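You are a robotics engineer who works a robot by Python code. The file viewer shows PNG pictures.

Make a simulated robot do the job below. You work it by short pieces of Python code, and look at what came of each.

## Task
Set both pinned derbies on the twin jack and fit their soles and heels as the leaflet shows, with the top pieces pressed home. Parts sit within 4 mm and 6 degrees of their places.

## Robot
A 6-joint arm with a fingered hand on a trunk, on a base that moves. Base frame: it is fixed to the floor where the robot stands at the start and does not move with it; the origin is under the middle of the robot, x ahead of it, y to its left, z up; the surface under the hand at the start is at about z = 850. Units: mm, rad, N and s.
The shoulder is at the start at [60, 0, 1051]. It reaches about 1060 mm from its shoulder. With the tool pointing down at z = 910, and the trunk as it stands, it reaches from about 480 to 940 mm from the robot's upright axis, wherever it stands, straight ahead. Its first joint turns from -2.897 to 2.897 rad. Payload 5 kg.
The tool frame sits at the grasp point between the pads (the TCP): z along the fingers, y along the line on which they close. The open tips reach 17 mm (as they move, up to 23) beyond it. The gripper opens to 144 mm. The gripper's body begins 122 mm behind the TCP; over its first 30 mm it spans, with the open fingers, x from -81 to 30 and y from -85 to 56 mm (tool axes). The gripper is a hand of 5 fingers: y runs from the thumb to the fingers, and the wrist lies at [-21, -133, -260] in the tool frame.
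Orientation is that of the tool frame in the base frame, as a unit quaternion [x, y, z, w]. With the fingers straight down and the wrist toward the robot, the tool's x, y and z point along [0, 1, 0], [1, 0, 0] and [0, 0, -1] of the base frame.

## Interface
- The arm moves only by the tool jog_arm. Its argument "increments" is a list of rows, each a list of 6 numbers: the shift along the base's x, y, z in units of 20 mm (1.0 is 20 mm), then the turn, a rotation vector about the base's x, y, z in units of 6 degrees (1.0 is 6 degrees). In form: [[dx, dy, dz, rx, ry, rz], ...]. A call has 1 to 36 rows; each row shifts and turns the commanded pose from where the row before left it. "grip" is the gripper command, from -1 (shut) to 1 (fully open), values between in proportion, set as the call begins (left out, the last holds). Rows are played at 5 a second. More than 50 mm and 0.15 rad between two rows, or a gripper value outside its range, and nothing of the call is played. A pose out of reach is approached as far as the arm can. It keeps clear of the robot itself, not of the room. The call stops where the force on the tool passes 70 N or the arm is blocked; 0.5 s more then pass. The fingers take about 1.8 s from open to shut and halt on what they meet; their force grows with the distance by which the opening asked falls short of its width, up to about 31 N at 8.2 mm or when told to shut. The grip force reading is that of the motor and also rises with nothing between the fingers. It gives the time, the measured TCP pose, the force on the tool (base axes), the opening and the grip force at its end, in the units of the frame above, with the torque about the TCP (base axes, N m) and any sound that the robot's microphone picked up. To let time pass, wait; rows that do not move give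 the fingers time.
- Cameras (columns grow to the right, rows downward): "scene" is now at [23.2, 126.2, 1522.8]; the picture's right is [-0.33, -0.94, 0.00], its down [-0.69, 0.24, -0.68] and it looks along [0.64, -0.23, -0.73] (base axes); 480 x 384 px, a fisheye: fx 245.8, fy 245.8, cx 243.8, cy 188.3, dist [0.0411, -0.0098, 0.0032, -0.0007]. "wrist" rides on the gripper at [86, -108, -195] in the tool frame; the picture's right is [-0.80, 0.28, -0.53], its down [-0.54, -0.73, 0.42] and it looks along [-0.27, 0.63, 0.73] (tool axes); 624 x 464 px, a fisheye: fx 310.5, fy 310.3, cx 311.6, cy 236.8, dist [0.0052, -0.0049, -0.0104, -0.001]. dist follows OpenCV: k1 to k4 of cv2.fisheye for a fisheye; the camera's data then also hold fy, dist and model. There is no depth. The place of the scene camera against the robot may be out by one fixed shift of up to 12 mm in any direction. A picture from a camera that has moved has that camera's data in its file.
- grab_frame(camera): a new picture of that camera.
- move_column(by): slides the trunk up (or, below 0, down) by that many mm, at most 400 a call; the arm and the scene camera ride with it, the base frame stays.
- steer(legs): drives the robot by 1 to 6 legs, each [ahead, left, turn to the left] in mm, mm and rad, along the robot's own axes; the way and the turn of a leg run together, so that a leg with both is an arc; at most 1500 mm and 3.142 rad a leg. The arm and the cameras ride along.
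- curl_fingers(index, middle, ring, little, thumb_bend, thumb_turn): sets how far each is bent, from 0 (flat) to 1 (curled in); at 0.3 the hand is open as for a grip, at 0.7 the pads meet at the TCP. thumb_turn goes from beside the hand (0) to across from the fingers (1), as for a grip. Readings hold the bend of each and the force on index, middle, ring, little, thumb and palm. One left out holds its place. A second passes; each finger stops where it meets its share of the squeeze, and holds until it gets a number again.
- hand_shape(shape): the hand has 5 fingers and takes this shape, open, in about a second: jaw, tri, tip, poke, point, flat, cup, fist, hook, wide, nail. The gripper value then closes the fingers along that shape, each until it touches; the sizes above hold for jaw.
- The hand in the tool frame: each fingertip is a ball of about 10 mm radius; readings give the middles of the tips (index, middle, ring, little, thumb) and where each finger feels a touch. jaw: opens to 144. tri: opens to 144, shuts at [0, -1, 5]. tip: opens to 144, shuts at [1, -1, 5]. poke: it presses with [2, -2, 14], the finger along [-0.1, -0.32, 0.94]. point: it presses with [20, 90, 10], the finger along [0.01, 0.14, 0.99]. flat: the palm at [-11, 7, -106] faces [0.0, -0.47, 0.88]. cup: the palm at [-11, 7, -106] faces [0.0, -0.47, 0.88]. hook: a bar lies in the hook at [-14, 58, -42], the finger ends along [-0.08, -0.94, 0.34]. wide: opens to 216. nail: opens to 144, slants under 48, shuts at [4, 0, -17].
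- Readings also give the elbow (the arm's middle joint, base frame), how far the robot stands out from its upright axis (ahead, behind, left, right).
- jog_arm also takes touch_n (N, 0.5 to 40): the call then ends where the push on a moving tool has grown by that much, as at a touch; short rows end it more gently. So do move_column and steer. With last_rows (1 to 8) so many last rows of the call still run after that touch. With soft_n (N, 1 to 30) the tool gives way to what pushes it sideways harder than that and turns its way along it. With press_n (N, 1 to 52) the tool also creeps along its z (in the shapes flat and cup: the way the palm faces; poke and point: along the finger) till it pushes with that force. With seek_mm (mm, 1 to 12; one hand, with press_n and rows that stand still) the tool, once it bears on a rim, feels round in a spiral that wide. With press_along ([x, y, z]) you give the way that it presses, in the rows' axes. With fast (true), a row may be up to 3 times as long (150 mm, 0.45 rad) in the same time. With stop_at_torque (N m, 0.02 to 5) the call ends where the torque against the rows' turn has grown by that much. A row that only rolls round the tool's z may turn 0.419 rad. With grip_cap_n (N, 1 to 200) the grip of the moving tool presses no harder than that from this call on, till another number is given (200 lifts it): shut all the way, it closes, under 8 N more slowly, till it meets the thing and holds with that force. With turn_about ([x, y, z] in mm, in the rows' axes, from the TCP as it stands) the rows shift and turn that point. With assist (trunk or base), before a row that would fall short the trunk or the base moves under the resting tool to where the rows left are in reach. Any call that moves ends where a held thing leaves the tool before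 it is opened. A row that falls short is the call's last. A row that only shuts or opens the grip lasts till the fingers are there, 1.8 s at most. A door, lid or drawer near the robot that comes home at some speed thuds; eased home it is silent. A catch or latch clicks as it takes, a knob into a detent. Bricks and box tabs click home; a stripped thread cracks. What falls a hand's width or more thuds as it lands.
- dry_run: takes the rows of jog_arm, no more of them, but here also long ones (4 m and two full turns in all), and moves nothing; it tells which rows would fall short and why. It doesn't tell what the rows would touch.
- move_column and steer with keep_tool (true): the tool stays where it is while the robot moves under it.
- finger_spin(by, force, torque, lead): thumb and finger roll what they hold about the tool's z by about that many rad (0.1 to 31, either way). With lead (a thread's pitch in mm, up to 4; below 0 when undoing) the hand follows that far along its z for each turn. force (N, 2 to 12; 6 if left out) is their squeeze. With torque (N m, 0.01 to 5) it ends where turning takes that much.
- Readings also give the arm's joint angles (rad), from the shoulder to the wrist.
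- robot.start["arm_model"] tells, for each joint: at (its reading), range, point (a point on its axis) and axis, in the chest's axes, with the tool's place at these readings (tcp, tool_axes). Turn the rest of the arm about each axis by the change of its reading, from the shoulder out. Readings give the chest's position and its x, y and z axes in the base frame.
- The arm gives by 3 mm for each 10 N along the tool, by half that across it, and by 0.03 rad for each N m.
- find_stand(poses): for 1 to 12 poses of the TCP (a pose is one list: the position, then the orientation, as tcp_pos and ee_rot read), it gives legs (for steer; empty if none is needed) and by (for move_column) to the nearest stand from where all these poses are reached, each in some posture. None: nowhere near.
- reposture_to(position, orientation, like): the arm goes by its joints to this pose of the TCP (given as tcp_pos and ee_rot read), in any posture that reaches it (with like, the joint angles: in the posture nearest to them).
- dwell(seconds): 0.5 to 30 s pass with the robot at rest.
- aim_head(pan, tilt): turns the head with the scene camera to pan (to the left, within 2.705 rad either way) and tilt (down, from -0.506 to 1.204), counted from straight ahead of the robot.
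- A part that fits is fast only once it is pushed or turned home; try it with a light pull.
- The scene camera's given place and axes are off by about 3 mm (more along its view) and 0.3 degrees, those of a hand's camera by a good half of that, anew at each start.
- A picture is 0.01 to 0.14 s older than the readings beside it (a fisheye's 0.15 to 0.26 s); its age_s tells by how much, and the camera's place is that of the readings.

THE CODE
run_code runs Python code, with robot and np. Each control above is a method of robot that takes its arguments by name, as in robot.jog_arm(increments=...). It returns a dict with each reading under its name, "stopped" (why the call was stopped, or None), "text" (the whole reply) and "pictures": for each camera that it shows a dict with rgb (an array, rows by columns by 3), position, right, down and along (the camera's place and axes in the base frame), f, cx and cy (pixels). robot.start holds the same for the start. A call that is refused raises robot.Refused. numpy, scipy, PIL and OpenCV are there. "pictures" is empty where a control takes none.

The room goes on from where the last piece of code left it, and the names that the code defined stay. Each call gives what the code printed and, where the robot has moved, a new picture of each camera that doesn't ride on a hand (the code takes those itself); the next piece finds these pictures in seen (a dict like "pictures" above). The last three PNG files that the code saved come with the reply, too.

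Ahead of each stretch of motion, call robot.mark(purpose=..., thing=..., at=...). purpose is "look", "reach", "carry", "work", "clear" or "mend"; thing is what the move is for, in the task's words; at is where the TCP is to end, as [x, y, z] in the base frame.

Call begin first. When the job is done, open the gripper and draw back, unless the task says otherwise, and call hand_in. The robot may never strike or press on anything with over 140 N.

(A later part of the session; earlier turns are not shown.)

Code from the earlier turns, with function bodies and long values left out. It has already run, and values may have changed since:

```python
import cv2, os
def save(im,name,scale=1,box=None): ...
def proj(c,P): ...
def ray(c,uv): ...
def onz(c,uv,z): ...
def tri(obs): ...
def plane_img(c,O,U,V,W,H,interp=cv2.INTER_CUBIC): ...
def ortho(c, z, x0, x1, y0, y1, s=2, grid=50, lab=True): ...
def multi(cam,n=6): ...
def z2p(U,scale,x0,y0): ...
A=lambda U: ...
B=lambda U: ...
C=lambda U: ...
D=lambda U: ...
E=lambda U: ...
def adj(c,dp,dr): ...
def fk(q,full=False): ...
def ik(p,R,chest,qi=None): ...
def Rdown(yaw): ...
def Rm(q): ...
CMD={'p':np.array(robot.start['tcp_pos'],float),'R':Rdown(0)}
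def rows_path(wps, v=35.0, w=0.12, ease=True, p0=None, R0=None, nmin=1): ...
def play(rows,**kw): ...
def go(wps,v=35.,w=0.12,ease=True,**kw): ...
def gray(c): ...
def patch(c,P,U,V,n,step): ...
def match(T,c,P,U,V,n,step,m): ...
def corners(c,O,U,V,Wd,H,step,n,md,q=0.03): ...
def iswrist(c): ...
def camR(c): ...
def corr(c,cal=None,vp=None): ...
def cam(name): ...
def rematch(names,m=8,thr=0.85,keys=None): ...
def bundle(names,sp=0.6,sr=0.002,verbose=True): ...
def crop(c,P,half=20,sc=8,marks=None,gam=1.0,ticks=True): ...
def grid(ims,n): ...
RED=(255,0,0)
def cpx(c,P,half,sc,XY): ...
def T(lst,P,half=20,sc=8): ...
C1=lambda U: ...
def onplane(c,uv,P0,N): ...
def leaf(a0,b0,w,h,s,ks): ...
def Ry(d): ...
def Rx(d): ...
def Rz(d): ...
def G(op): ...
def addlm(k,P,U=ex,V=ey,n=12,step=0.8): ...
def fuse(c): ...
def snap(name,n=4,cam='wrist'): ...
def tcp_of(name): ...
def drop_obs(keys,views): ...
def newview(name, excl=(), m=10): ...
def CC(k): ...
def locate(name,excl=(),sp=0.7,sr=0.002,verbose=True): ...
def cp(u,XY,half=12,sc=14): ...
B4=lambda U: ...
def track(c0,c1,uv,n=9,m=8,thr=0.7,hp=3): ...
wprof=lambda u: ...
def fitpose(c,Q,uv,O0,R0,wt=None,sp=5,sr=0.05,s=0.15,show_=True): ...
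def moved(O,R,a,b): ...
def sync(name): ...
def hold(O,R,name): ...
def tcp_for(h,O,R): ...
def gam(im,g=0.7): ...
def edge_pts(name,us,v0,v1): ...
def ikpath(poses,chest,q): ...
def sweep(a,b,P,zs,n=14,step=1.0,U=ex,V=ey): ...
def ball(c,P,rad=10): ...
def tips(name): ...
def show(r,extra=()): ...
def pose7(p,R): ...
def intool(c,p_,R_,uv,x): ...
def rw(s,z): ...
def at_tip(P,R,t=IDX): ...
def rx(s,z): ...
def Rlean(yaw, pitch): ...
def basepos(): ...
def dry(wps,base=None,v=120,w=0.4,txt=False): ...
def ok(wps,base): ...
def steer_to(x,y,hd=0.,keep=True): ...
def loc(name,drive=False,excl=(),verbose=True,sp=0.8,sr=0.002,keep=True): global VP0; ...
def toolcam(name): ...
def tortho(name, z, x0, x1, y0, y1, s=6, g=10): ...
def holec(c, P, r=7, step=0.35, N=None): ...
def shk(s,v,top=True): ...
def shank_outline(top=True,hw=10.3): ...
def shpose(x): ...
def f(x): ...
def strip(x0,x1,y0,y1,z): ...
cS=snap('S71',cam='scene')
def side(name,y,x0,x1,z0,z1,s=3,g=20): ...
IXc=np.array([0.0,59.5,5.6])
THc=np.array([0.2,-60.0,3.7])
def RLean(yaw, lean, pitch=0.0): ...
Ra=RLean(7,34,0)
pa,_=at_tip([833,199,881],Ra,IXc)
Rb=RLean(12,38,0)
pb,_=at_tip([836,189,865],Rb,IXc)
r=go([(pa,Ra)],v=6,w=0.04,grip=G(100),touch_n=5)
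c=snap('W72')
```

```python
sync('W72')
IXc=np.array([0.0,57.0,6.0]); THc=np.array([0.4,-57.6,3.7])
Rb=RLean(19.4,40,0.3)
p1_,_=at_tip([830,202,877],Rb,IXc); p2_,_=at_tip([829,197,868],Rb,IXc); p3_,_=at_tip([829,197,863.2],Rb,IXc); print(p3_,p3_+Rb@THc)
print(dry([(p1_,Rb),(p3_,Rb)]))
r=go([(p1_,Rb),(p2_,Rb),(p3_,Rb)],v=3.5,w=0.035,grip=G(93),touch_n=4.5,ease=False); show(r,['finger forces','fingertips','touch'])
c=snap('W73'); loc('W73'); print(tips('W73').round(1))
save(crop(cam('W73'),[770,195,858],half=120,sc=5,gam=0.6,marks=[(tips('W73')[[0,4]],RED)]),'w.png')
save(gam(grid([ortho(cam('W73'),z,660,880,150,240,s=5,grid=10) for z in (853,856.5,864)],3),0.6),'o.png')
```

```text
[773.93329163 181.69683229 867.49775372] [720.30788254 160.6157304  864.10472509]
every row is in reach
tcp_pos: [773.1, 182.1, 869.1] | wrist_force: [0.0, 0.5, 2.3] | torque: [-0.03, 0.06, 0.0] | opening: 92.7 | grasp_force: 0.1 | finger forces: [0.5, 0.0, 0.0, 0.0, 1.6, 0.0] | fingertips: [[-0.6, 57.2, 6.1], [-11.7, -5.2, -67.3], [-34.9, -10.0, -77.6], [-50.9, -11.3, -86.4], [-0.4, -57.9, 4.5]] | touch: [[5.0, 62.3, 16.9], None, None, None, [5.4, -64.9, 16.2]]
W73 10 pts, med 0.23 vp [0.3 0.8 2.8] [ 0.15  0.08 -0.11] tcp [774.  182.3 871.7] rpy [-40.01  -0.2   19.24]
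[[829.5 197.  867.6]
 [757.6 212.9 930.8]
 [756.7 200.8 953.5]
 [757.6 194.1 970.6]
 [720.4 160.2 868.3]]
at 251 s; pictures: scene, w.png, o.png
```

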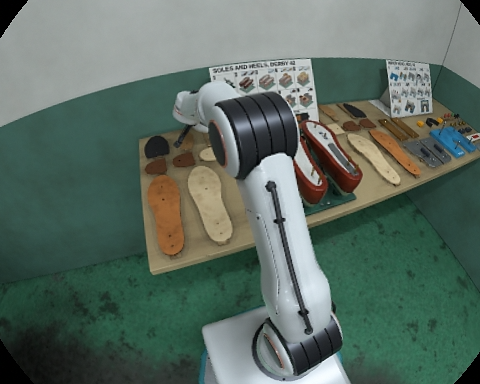

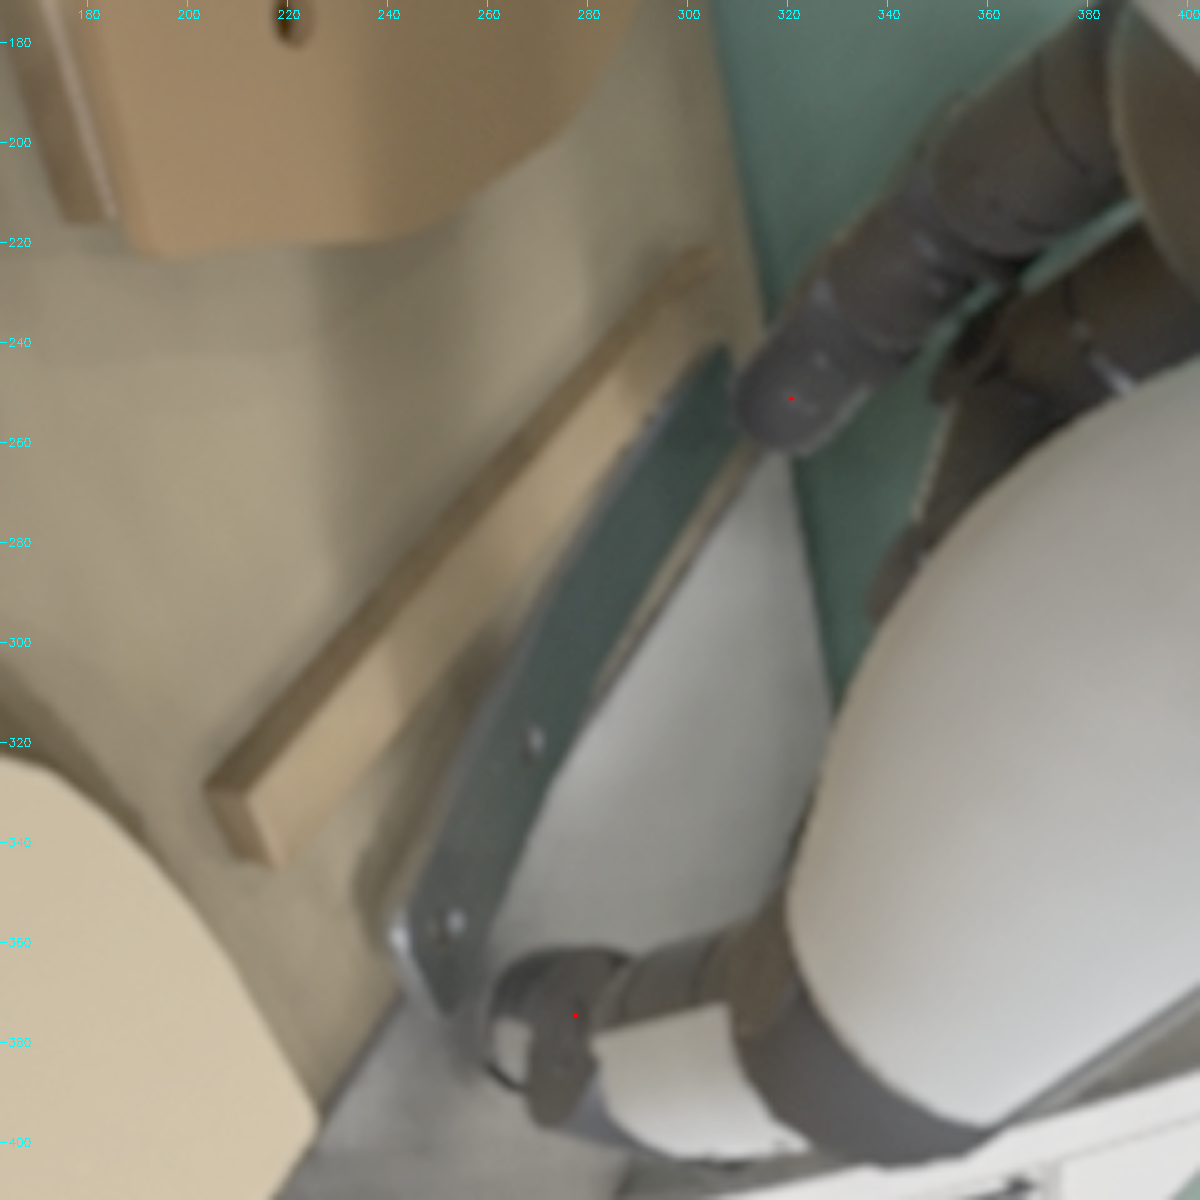

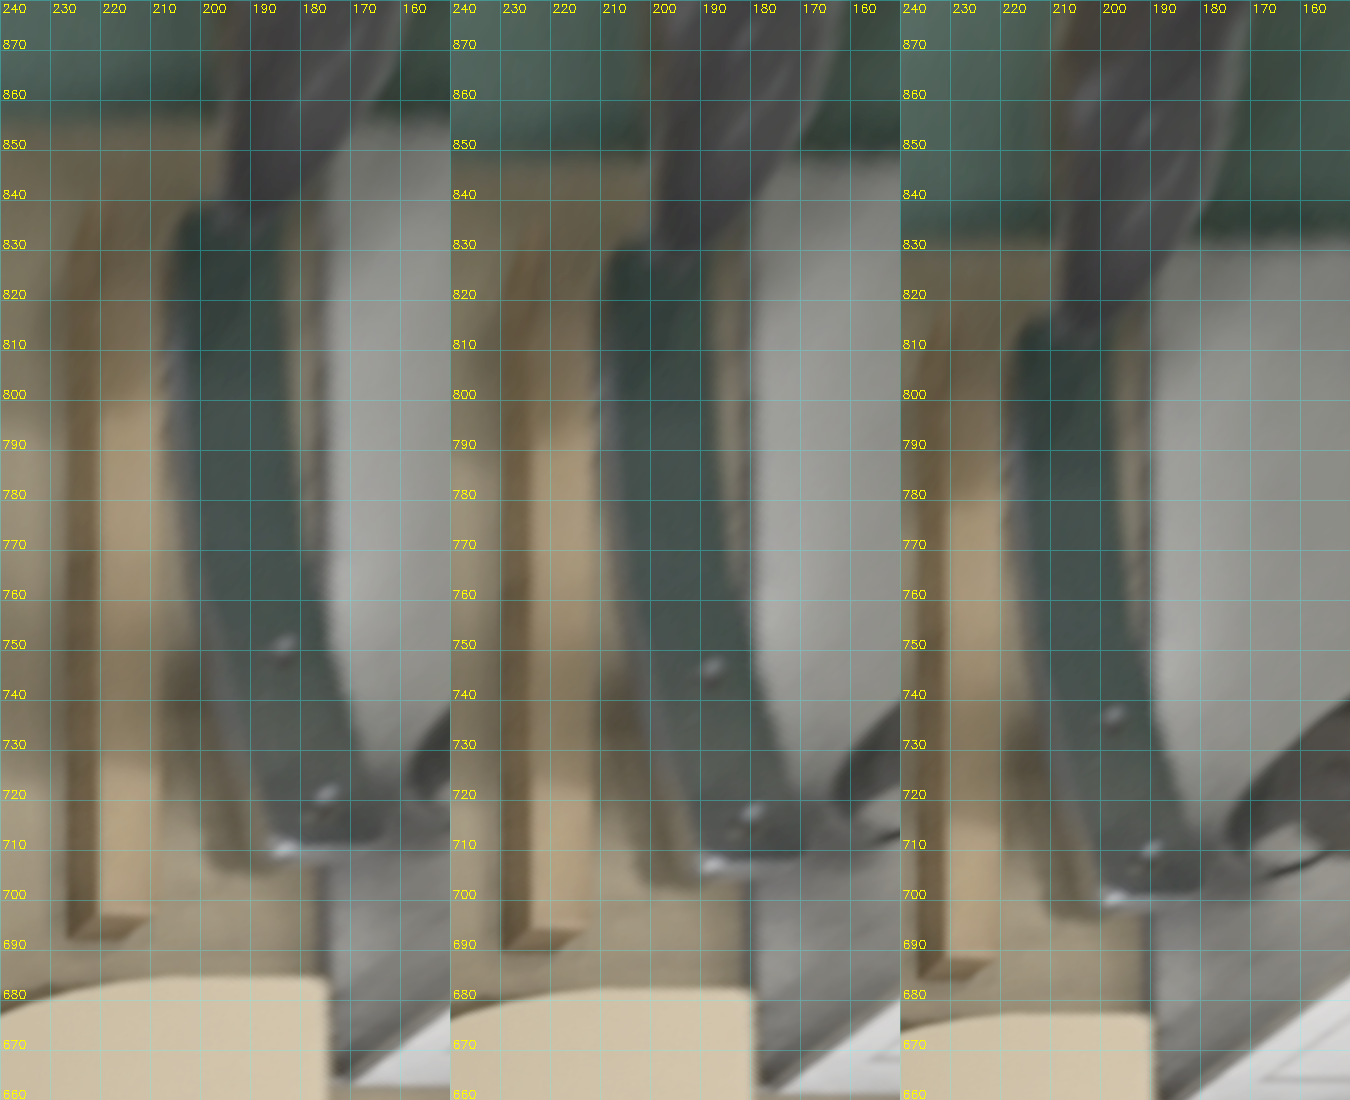

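```python
NIX=np.array([5.0,62.3,16.9]); THc=np.array([0.0,-57.8,4.2])
Pn=CMD['p']+CMD['R']@NIX; print(Pn)
Pn=Pn+[-0.7,0,-1.6]
def walk(Pn,yaw,lean,pitch): return at_tip(Pn,RLean(yaw,lean,pitch),NIX)
wps=[walk(Pn,19,40,-1.4),walk(Pn,13,38.5,-1.2),walk(Pn,9.5,37.5,-1.0)]
for a,b in wps: print((a+b@THc).round(1))
r=go(wps,v=6,w=0.022); show(r,['finger forces','fingertips','touch'])
c=snap('W74'); loc('W74',keep=False); print(tips('W74').round(1))
save(crop(cam('W74'),[770,195,858],half=120,sc=5,gam=0.6,marks=[(tips('W74')[[0,4]],RED)]),'w.png')
save(gam(grid([ortho(cam('W74'),z,660,880,150,240,s=5,grid=10) for z in (853,856.5,864)],3),0.6),'o.png')
```

```text
[835.11111938 195.78471283 851.66408664]
[719.8 160.9 865.9]
[716.8 172.7 865.6]
[715.6 179.7 865.3]
tcp_pos: [770.8, 191.6, 869.5] | wrist_force: [0.2, -2.1, 2.5] | torque: [-0.03, -0.13, -0.01] | opening: 91.7 | grasp_force: 0.1 | finger forces: [2.4, 0.0, 0.1, 0.0, 0.3, 0.0] | fingertips: [[0.0, 55.1, 4.6], [-11.7, -5.2, -67.3], [-34.9, -10.0, -77.6], [-50.9, -11.3, -86.4], [-0.4, -57.9, 4.5]] | touch: [[3.8, 61.4, 17.2], None, None, None, [11.5, -56.4, 5.2]]
W74 16 pts, med 0.26 vp [0.8 0.4 0.3] [ 0.04  0.05 -0.09] tcp [772.6 191.9 869.7] rpy [-37.65   0.86   9.39]
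[[827.4 198.2 865.2]
 [763.2 222.7 930.2]
 [760.7 210.  952.6]
 [760.9 202.6 969.4]
 [715.9 179.5 867.3]]
at 254 s; pictures: scene, w.png, o.png
```

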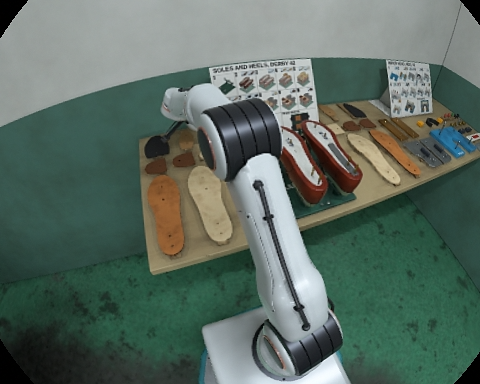

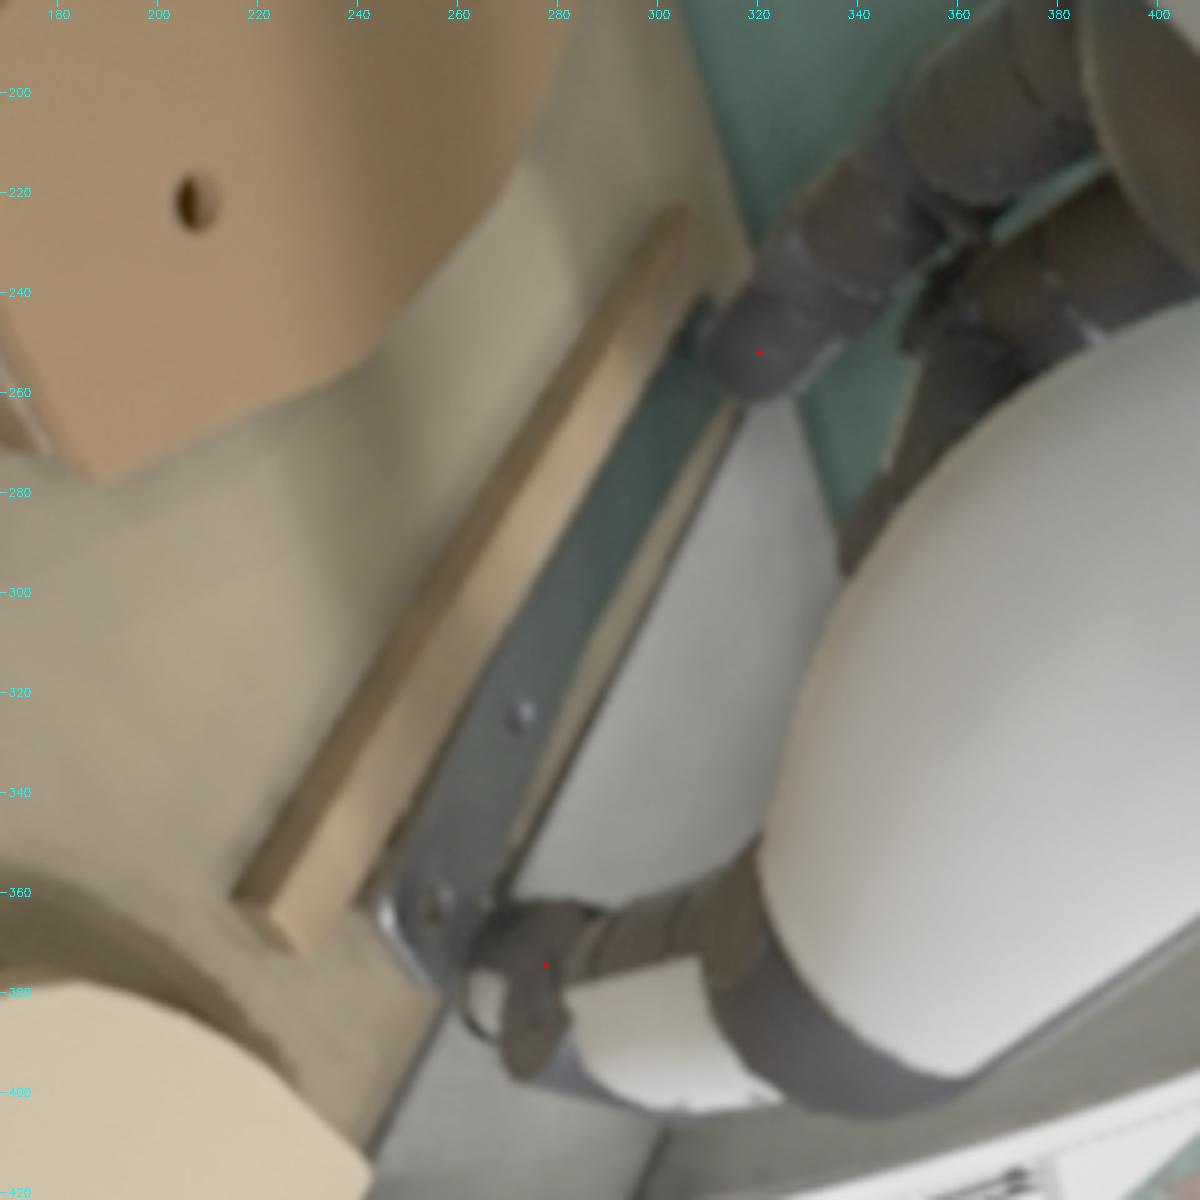

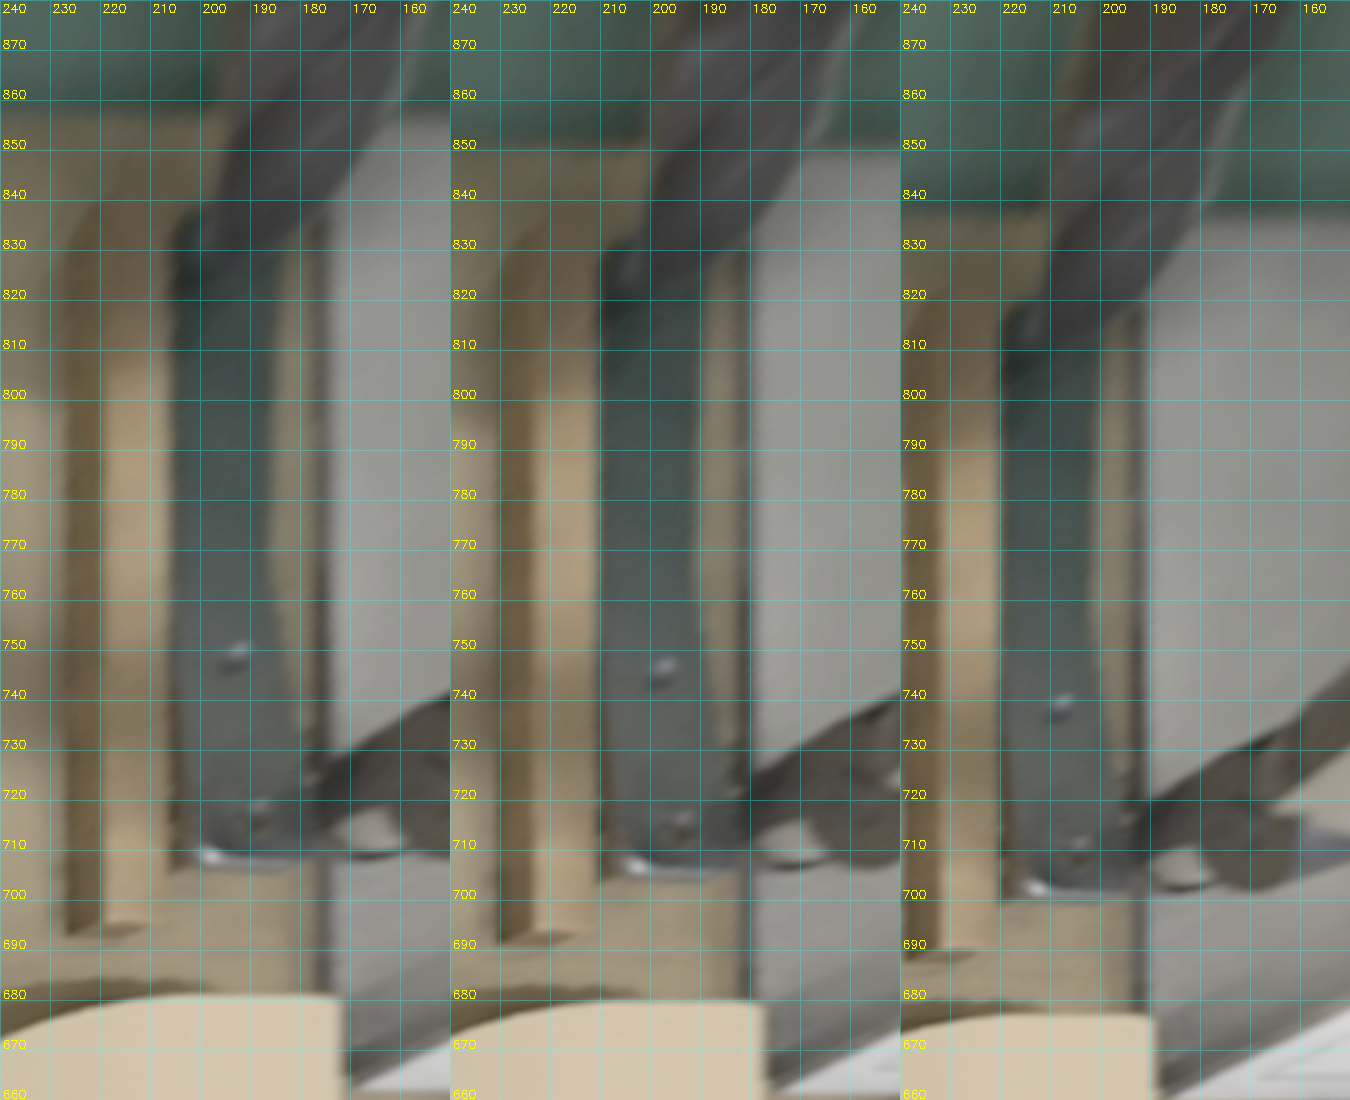

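```python
sync('W74')
NTH=np.array([5.2,-64.7,16.2]); IXc=np.array([-0.3,56.7,5.8]); THc=np.array([0.0,-57.8,4.2])
def walkT(Pt,yaw,lean,pitch): return at_tip(Pt,RLean(yaw,lean,pitch),NTH)
w0=(CMD['p']+[0,1,8],RLean(8,37,-2.5))
w1=walkT([713.2,198.5,865],-6,34,-2.5)
w2=walkT([713.2,198.5,861],-12.5,33,-1.5)
w3=walkT([713.0,198.5,850.0],-12.5,33,2.0)
for a,b in (w0,w1,w2,w3): print(a.round(1),(a+b@NTH).round(1),(a+b@IXc).round(1),(a+b@NIX).round(1))
print(dry([w0,w1,w2,w3]))
robot.mark(purpose='mend',thing='left shank',at=w3[0].tolist())
r=go([w0,w1,w2],v=4.5,w=0.04); show(r,['finger forces'])
r=go([w3],v=2,w=0.012,touch_n=4,ease=False); show(r,['finger forces','fingertips','touch'])
c=snap('W75'); loc('W75',keep=False); print(tips('W75').round(1))
save(crop(cam('W75'),[770,195,858],half=120,sc=5,gam=0.6,marks=[(tips('W75')[[0,4]],RED)]),'w.png')
save(gam(grid([ortho(cam('W75'),z,660,880,150,240,s=5,grid=10) for z in (853,856.5,862)],3),0.6),'o.png')
```

```text
[772.6 192.9 877.7] [708.7 178.3 864.5] [829.  197.1 870.8] [834.4 195.4 858.5]
[778.7 196.4 878.5] [713.2 198.5 865. ] [834.5 187.  871.4] [839.3 184.7 859. ]
[777.7 188.8 875.7] [713.2 198.5 861. ] [832.2 173.2 869.5] [837.  170.5 857.2]
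[776.5 189.  868.7] [713.  198.5 850. ] [831.3 173.4 865.9] [836.8 170.5 854. ]
every row is in reach
tcp_pos: [776.8, 189.7, 874.9] | wrist_force: [0.1, 0.1, -0.8] | torque: [-0.02, 0.0, -0.02] | opening: 90.4 | grasp_force: 0.1 | finger forces: [0.1, 0.1, 0.0, 0.0, 0.1, 0.0]
tcp_pos: [774.6, 191.2, 868.6] | wrist_force: [0.8, 1.2, 2.5] | torque: [0.03, 0.18, -0.04] | opening: 90.8 | grasp_force: 0.0 | finger forces: [0.1, 0.0, 0.0, 0.0, 2.8, 0.0] | fingertips: [[0.0, 55.1, 4.6], [-11.7, -5.2, -67.3], [-34.8, -9.6, -79.0], [-52.2, -12.2, -86.3], [-1.2, -57.6, 3.9]] | touch: [None, None, None, None, [1.0, -64.2, 16.1]]
W75 few landmarks ['lf19', 'Lf2'] tcp [774.9 189.4 869.6]
[[828.2 175.2 867.3]
 [773.8 217.2 932.2]
 [766.1 205.6 954.5]
 [760.9 195.9 970. ]
 [718.  198.7 865.4]]
at 258 s; pictures: scene, w.png, o.png
```

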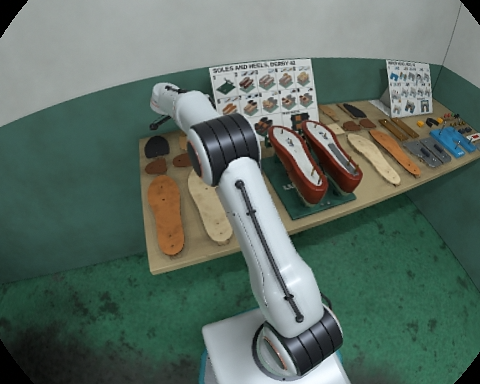

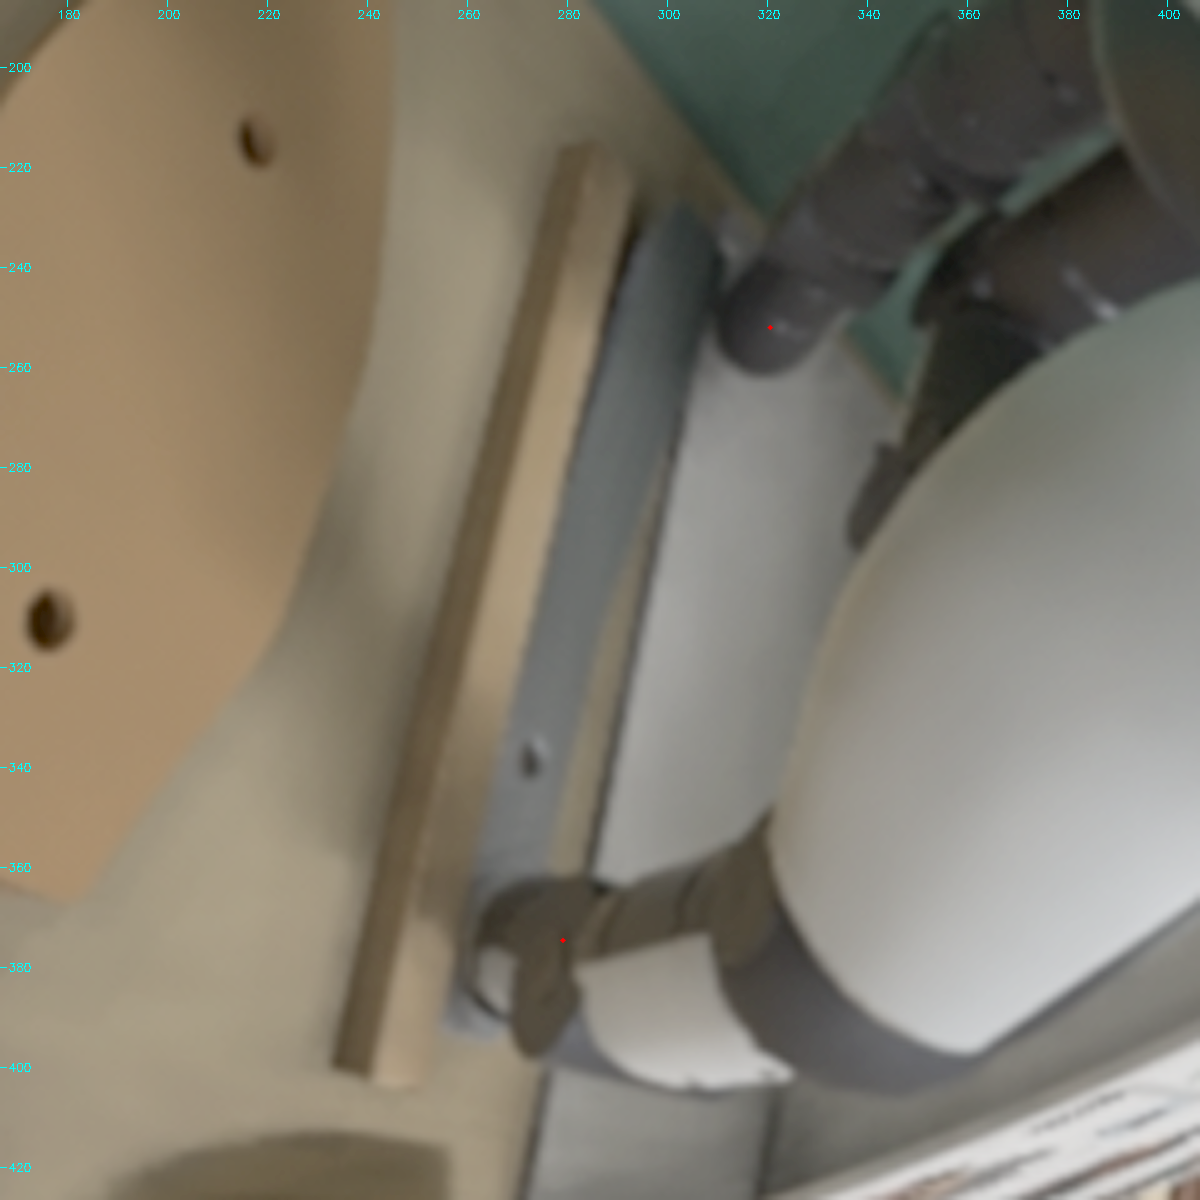

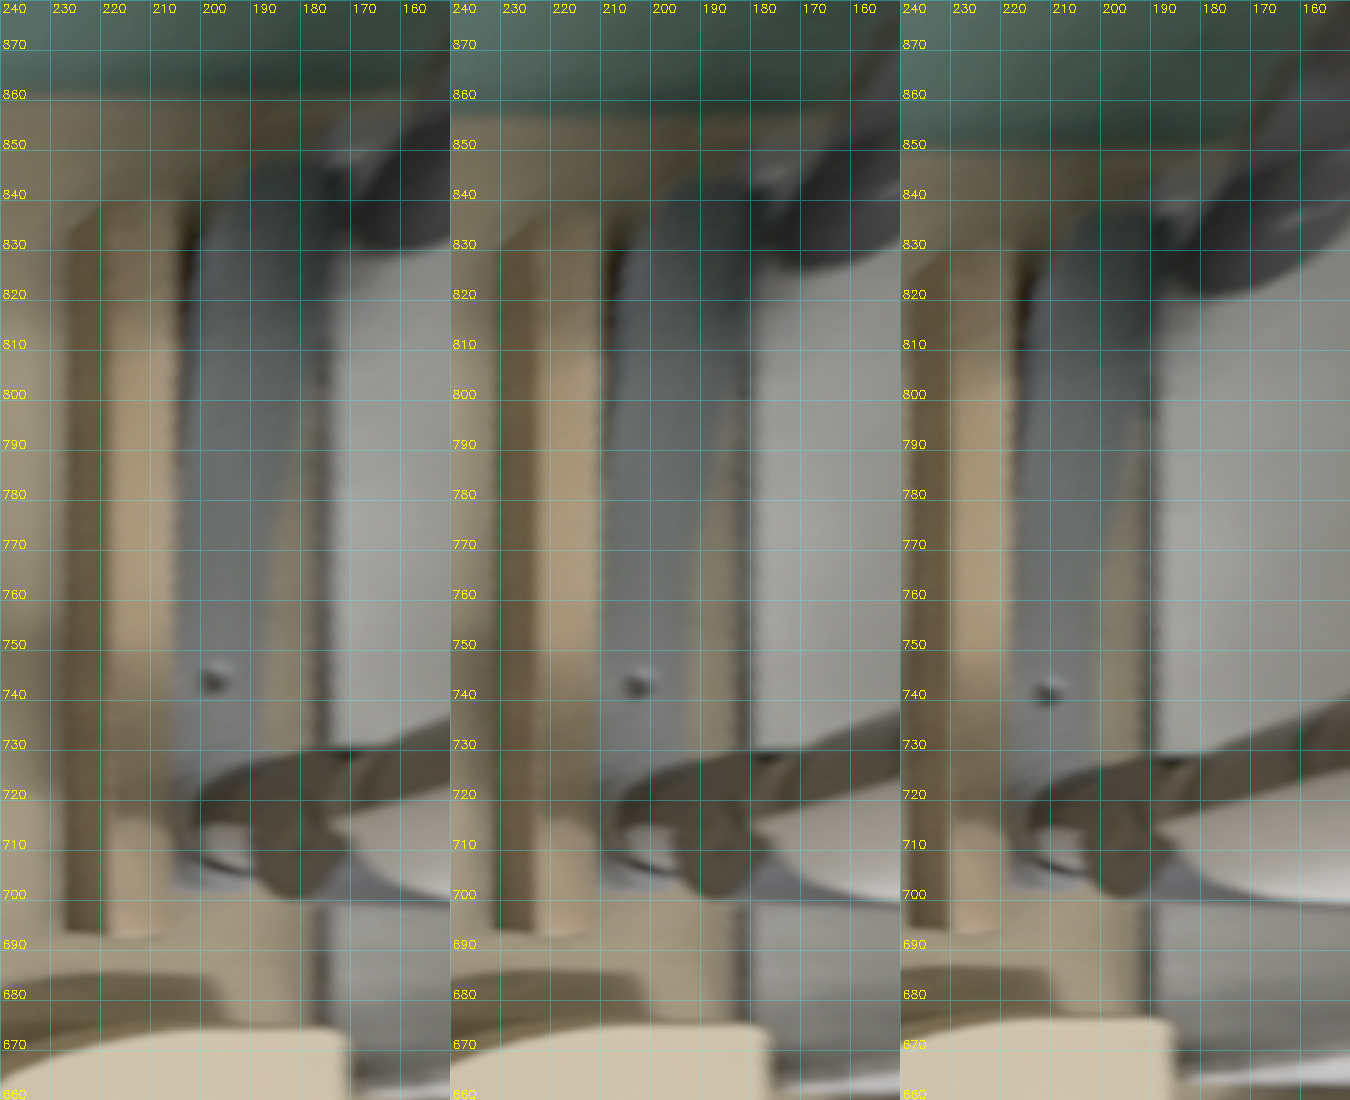

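```python
Pt=CMD['p']+CMD['R']@NTH; print(Pt)
Pt1=Pt+[0.5,-12.5,-0.8]
wA=walkT(Pt+[0,-1,-0.8],-12,33.3,2.2); wB=walkT(Pt1,-4.5,34.5,2.2)
print((wB[0]+wB[1]@IXc).round(1))
r=go([wA,wB],v=2.5,w=0.02); show(r,['finger forces','fingertips','touch'])
c=snap('W76'); loc('W76',keep=False); print(tips('W76').round(1))
save(crop(cam('W76'),[770,195,858],half=120,sc=5,gam=0.6,marks=[(tips('W76')[[0,4]],RED)]),'w.png')
save(gam(grid([ortho(cam('W76'),z,660,880,150,240,s=5,grid=10) for z in (853,856.5,862)],3),0.6),'o.png')
```

```text
[713.  198.5 850. ]
[834.1 177.9 865.5]
tcp_pos: [776.4, 188.9, 869.9] | wrist_force: [-0.3, 1.8, 5.7] | torque: [0.05, 0.3, -0.08] | opening: 90.4 | grasp_force: 0.1 | finger forces: [0.0, 0.1, 0.0, 0.1, 5.4, 0.1] | fingertips: [[0.0, 55.1, 4.6], [-11.7, -5.2, -67.3], [-34.8, -9.6, -79.0], [-52.2, -12.2, -86.3], [-0.1, -57.3, 4.2]] | touch: [None, None, None, None, [3.3, -61.6, 15.8]]
W76 11 pts, med 0.39 vp [ 0.8 -1.2  0.3] [-0.06  0.07 -0.1 ] tcp [776.3 186.6 868.5] rpy [-34.98  -1.65  -4.96]
[[831.  179.2 866.4]
 [771.8 216.1 930.2]
 [765.7 204.4 952.9]
 [761.8 194.6 968.8]
 [719.1 189.1 863.5]]
at 260 s; pictures: scene, w.png, o.png
```

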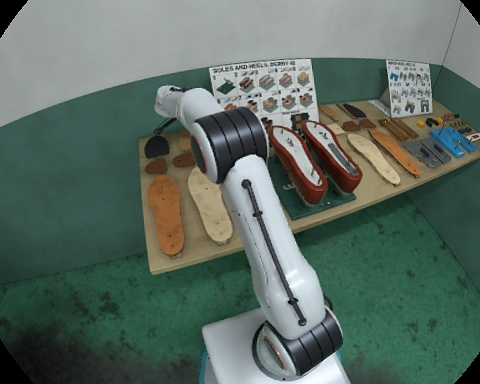

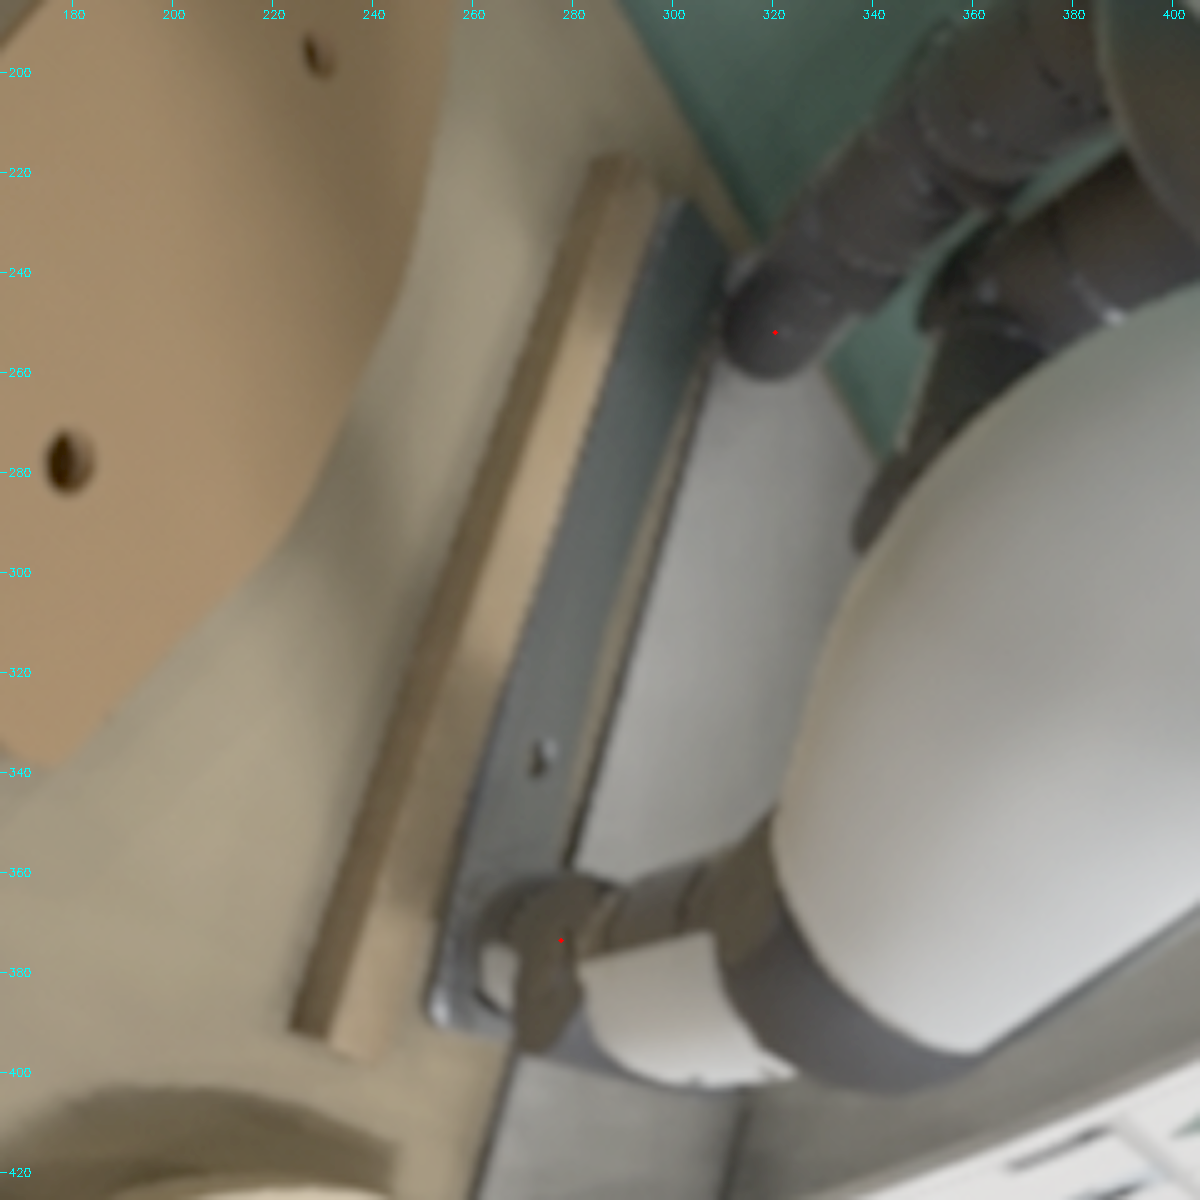

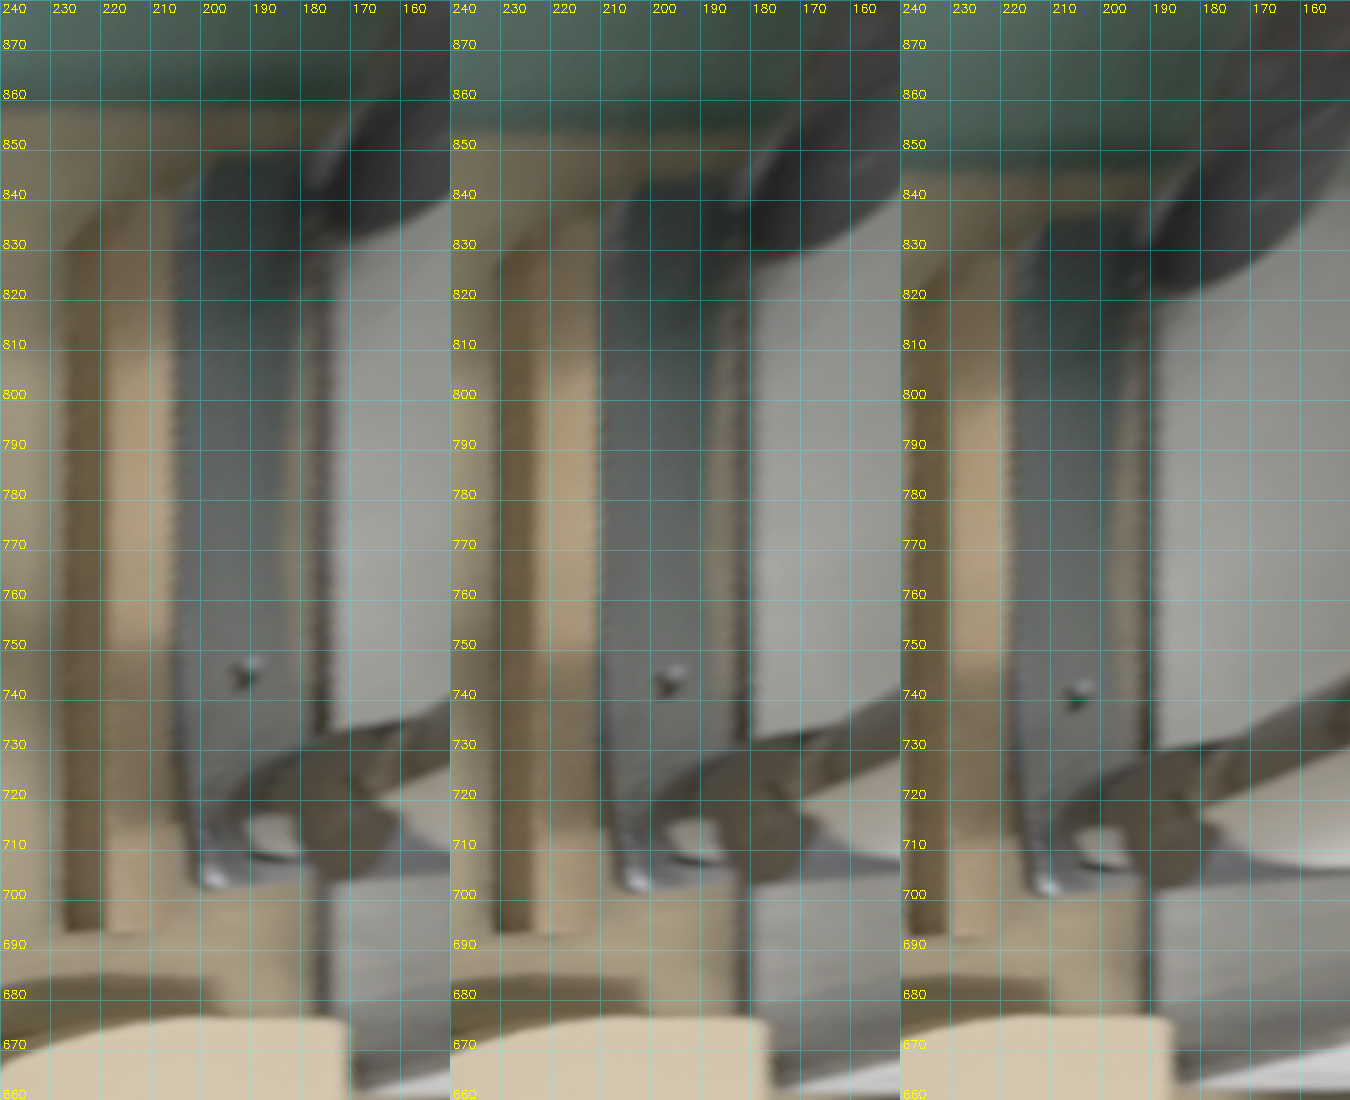

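```python
Pt2=Pt1+[0,-1.0,0.5]
wps=[walkT(Pt2,-1,34.3,2.6),walkT(Pt2,5.5,33,4.2)]
for a,b in wps: print((a+b@IXc).round(1))
r=go(wps,v=3,w=0.016,touch_n=9); show(r,['finger forces','fingertips','touch'])
c=snap('W77'); loc('W77',keep=False); print(tips('W77').round(1))
save(crop(cam('W77'),[770,195,858],half=120,sc=5,gam=0.6,marks=[(tips('W77')[[0,4]],RED)]),'w.png')
save(gam(grid([ortho(cam('W77'),z,660,880,150,240,s=5,grid=10) for z in (853,860,868)],3),0.6),'o.png')
```

```text
[834.2 184.2 866.9]
[833.1 197.6 870.3]
tcp_pos: [774.2, 194.9, 870.2] | wrist_force: [2.6, -1.5, 3.6] | torque: [-0.03, 0.09, -0.09] | opening: 93.0 | grasp_force: 0.0 | finger forces: [3.4, 0.0, 0.0, 0.1, 3.3, 0.0] | fingertips: [[-0.1, 57.2, 4.7], [-11.7, -5.2, -67.3], [-34.8, -9.6, -79.0], [-52.2, -12.2, -86.3], [-1.4, -57.9, 4.1]] | touch: [[3.0, 60.0, 15.2], None, None, None, [3.9, -64.1, 15.1]]
W77 15 pts, med 0.26 vp [1.8 0.5 0.6] [ 0.01  0.16 -0.04] tcp [776.1 195.2 870.9] rpy [-33.19  -3.79   5.02]
[[833.4 197.6 870.8]
 [764.4 221.3 933.1]
 [759.7 207.9 955.2]
 [757.  197.1 970.6]
 [719.  186.8 864.4]]
at 263 s; pictures: scene, w.png, o.png
```

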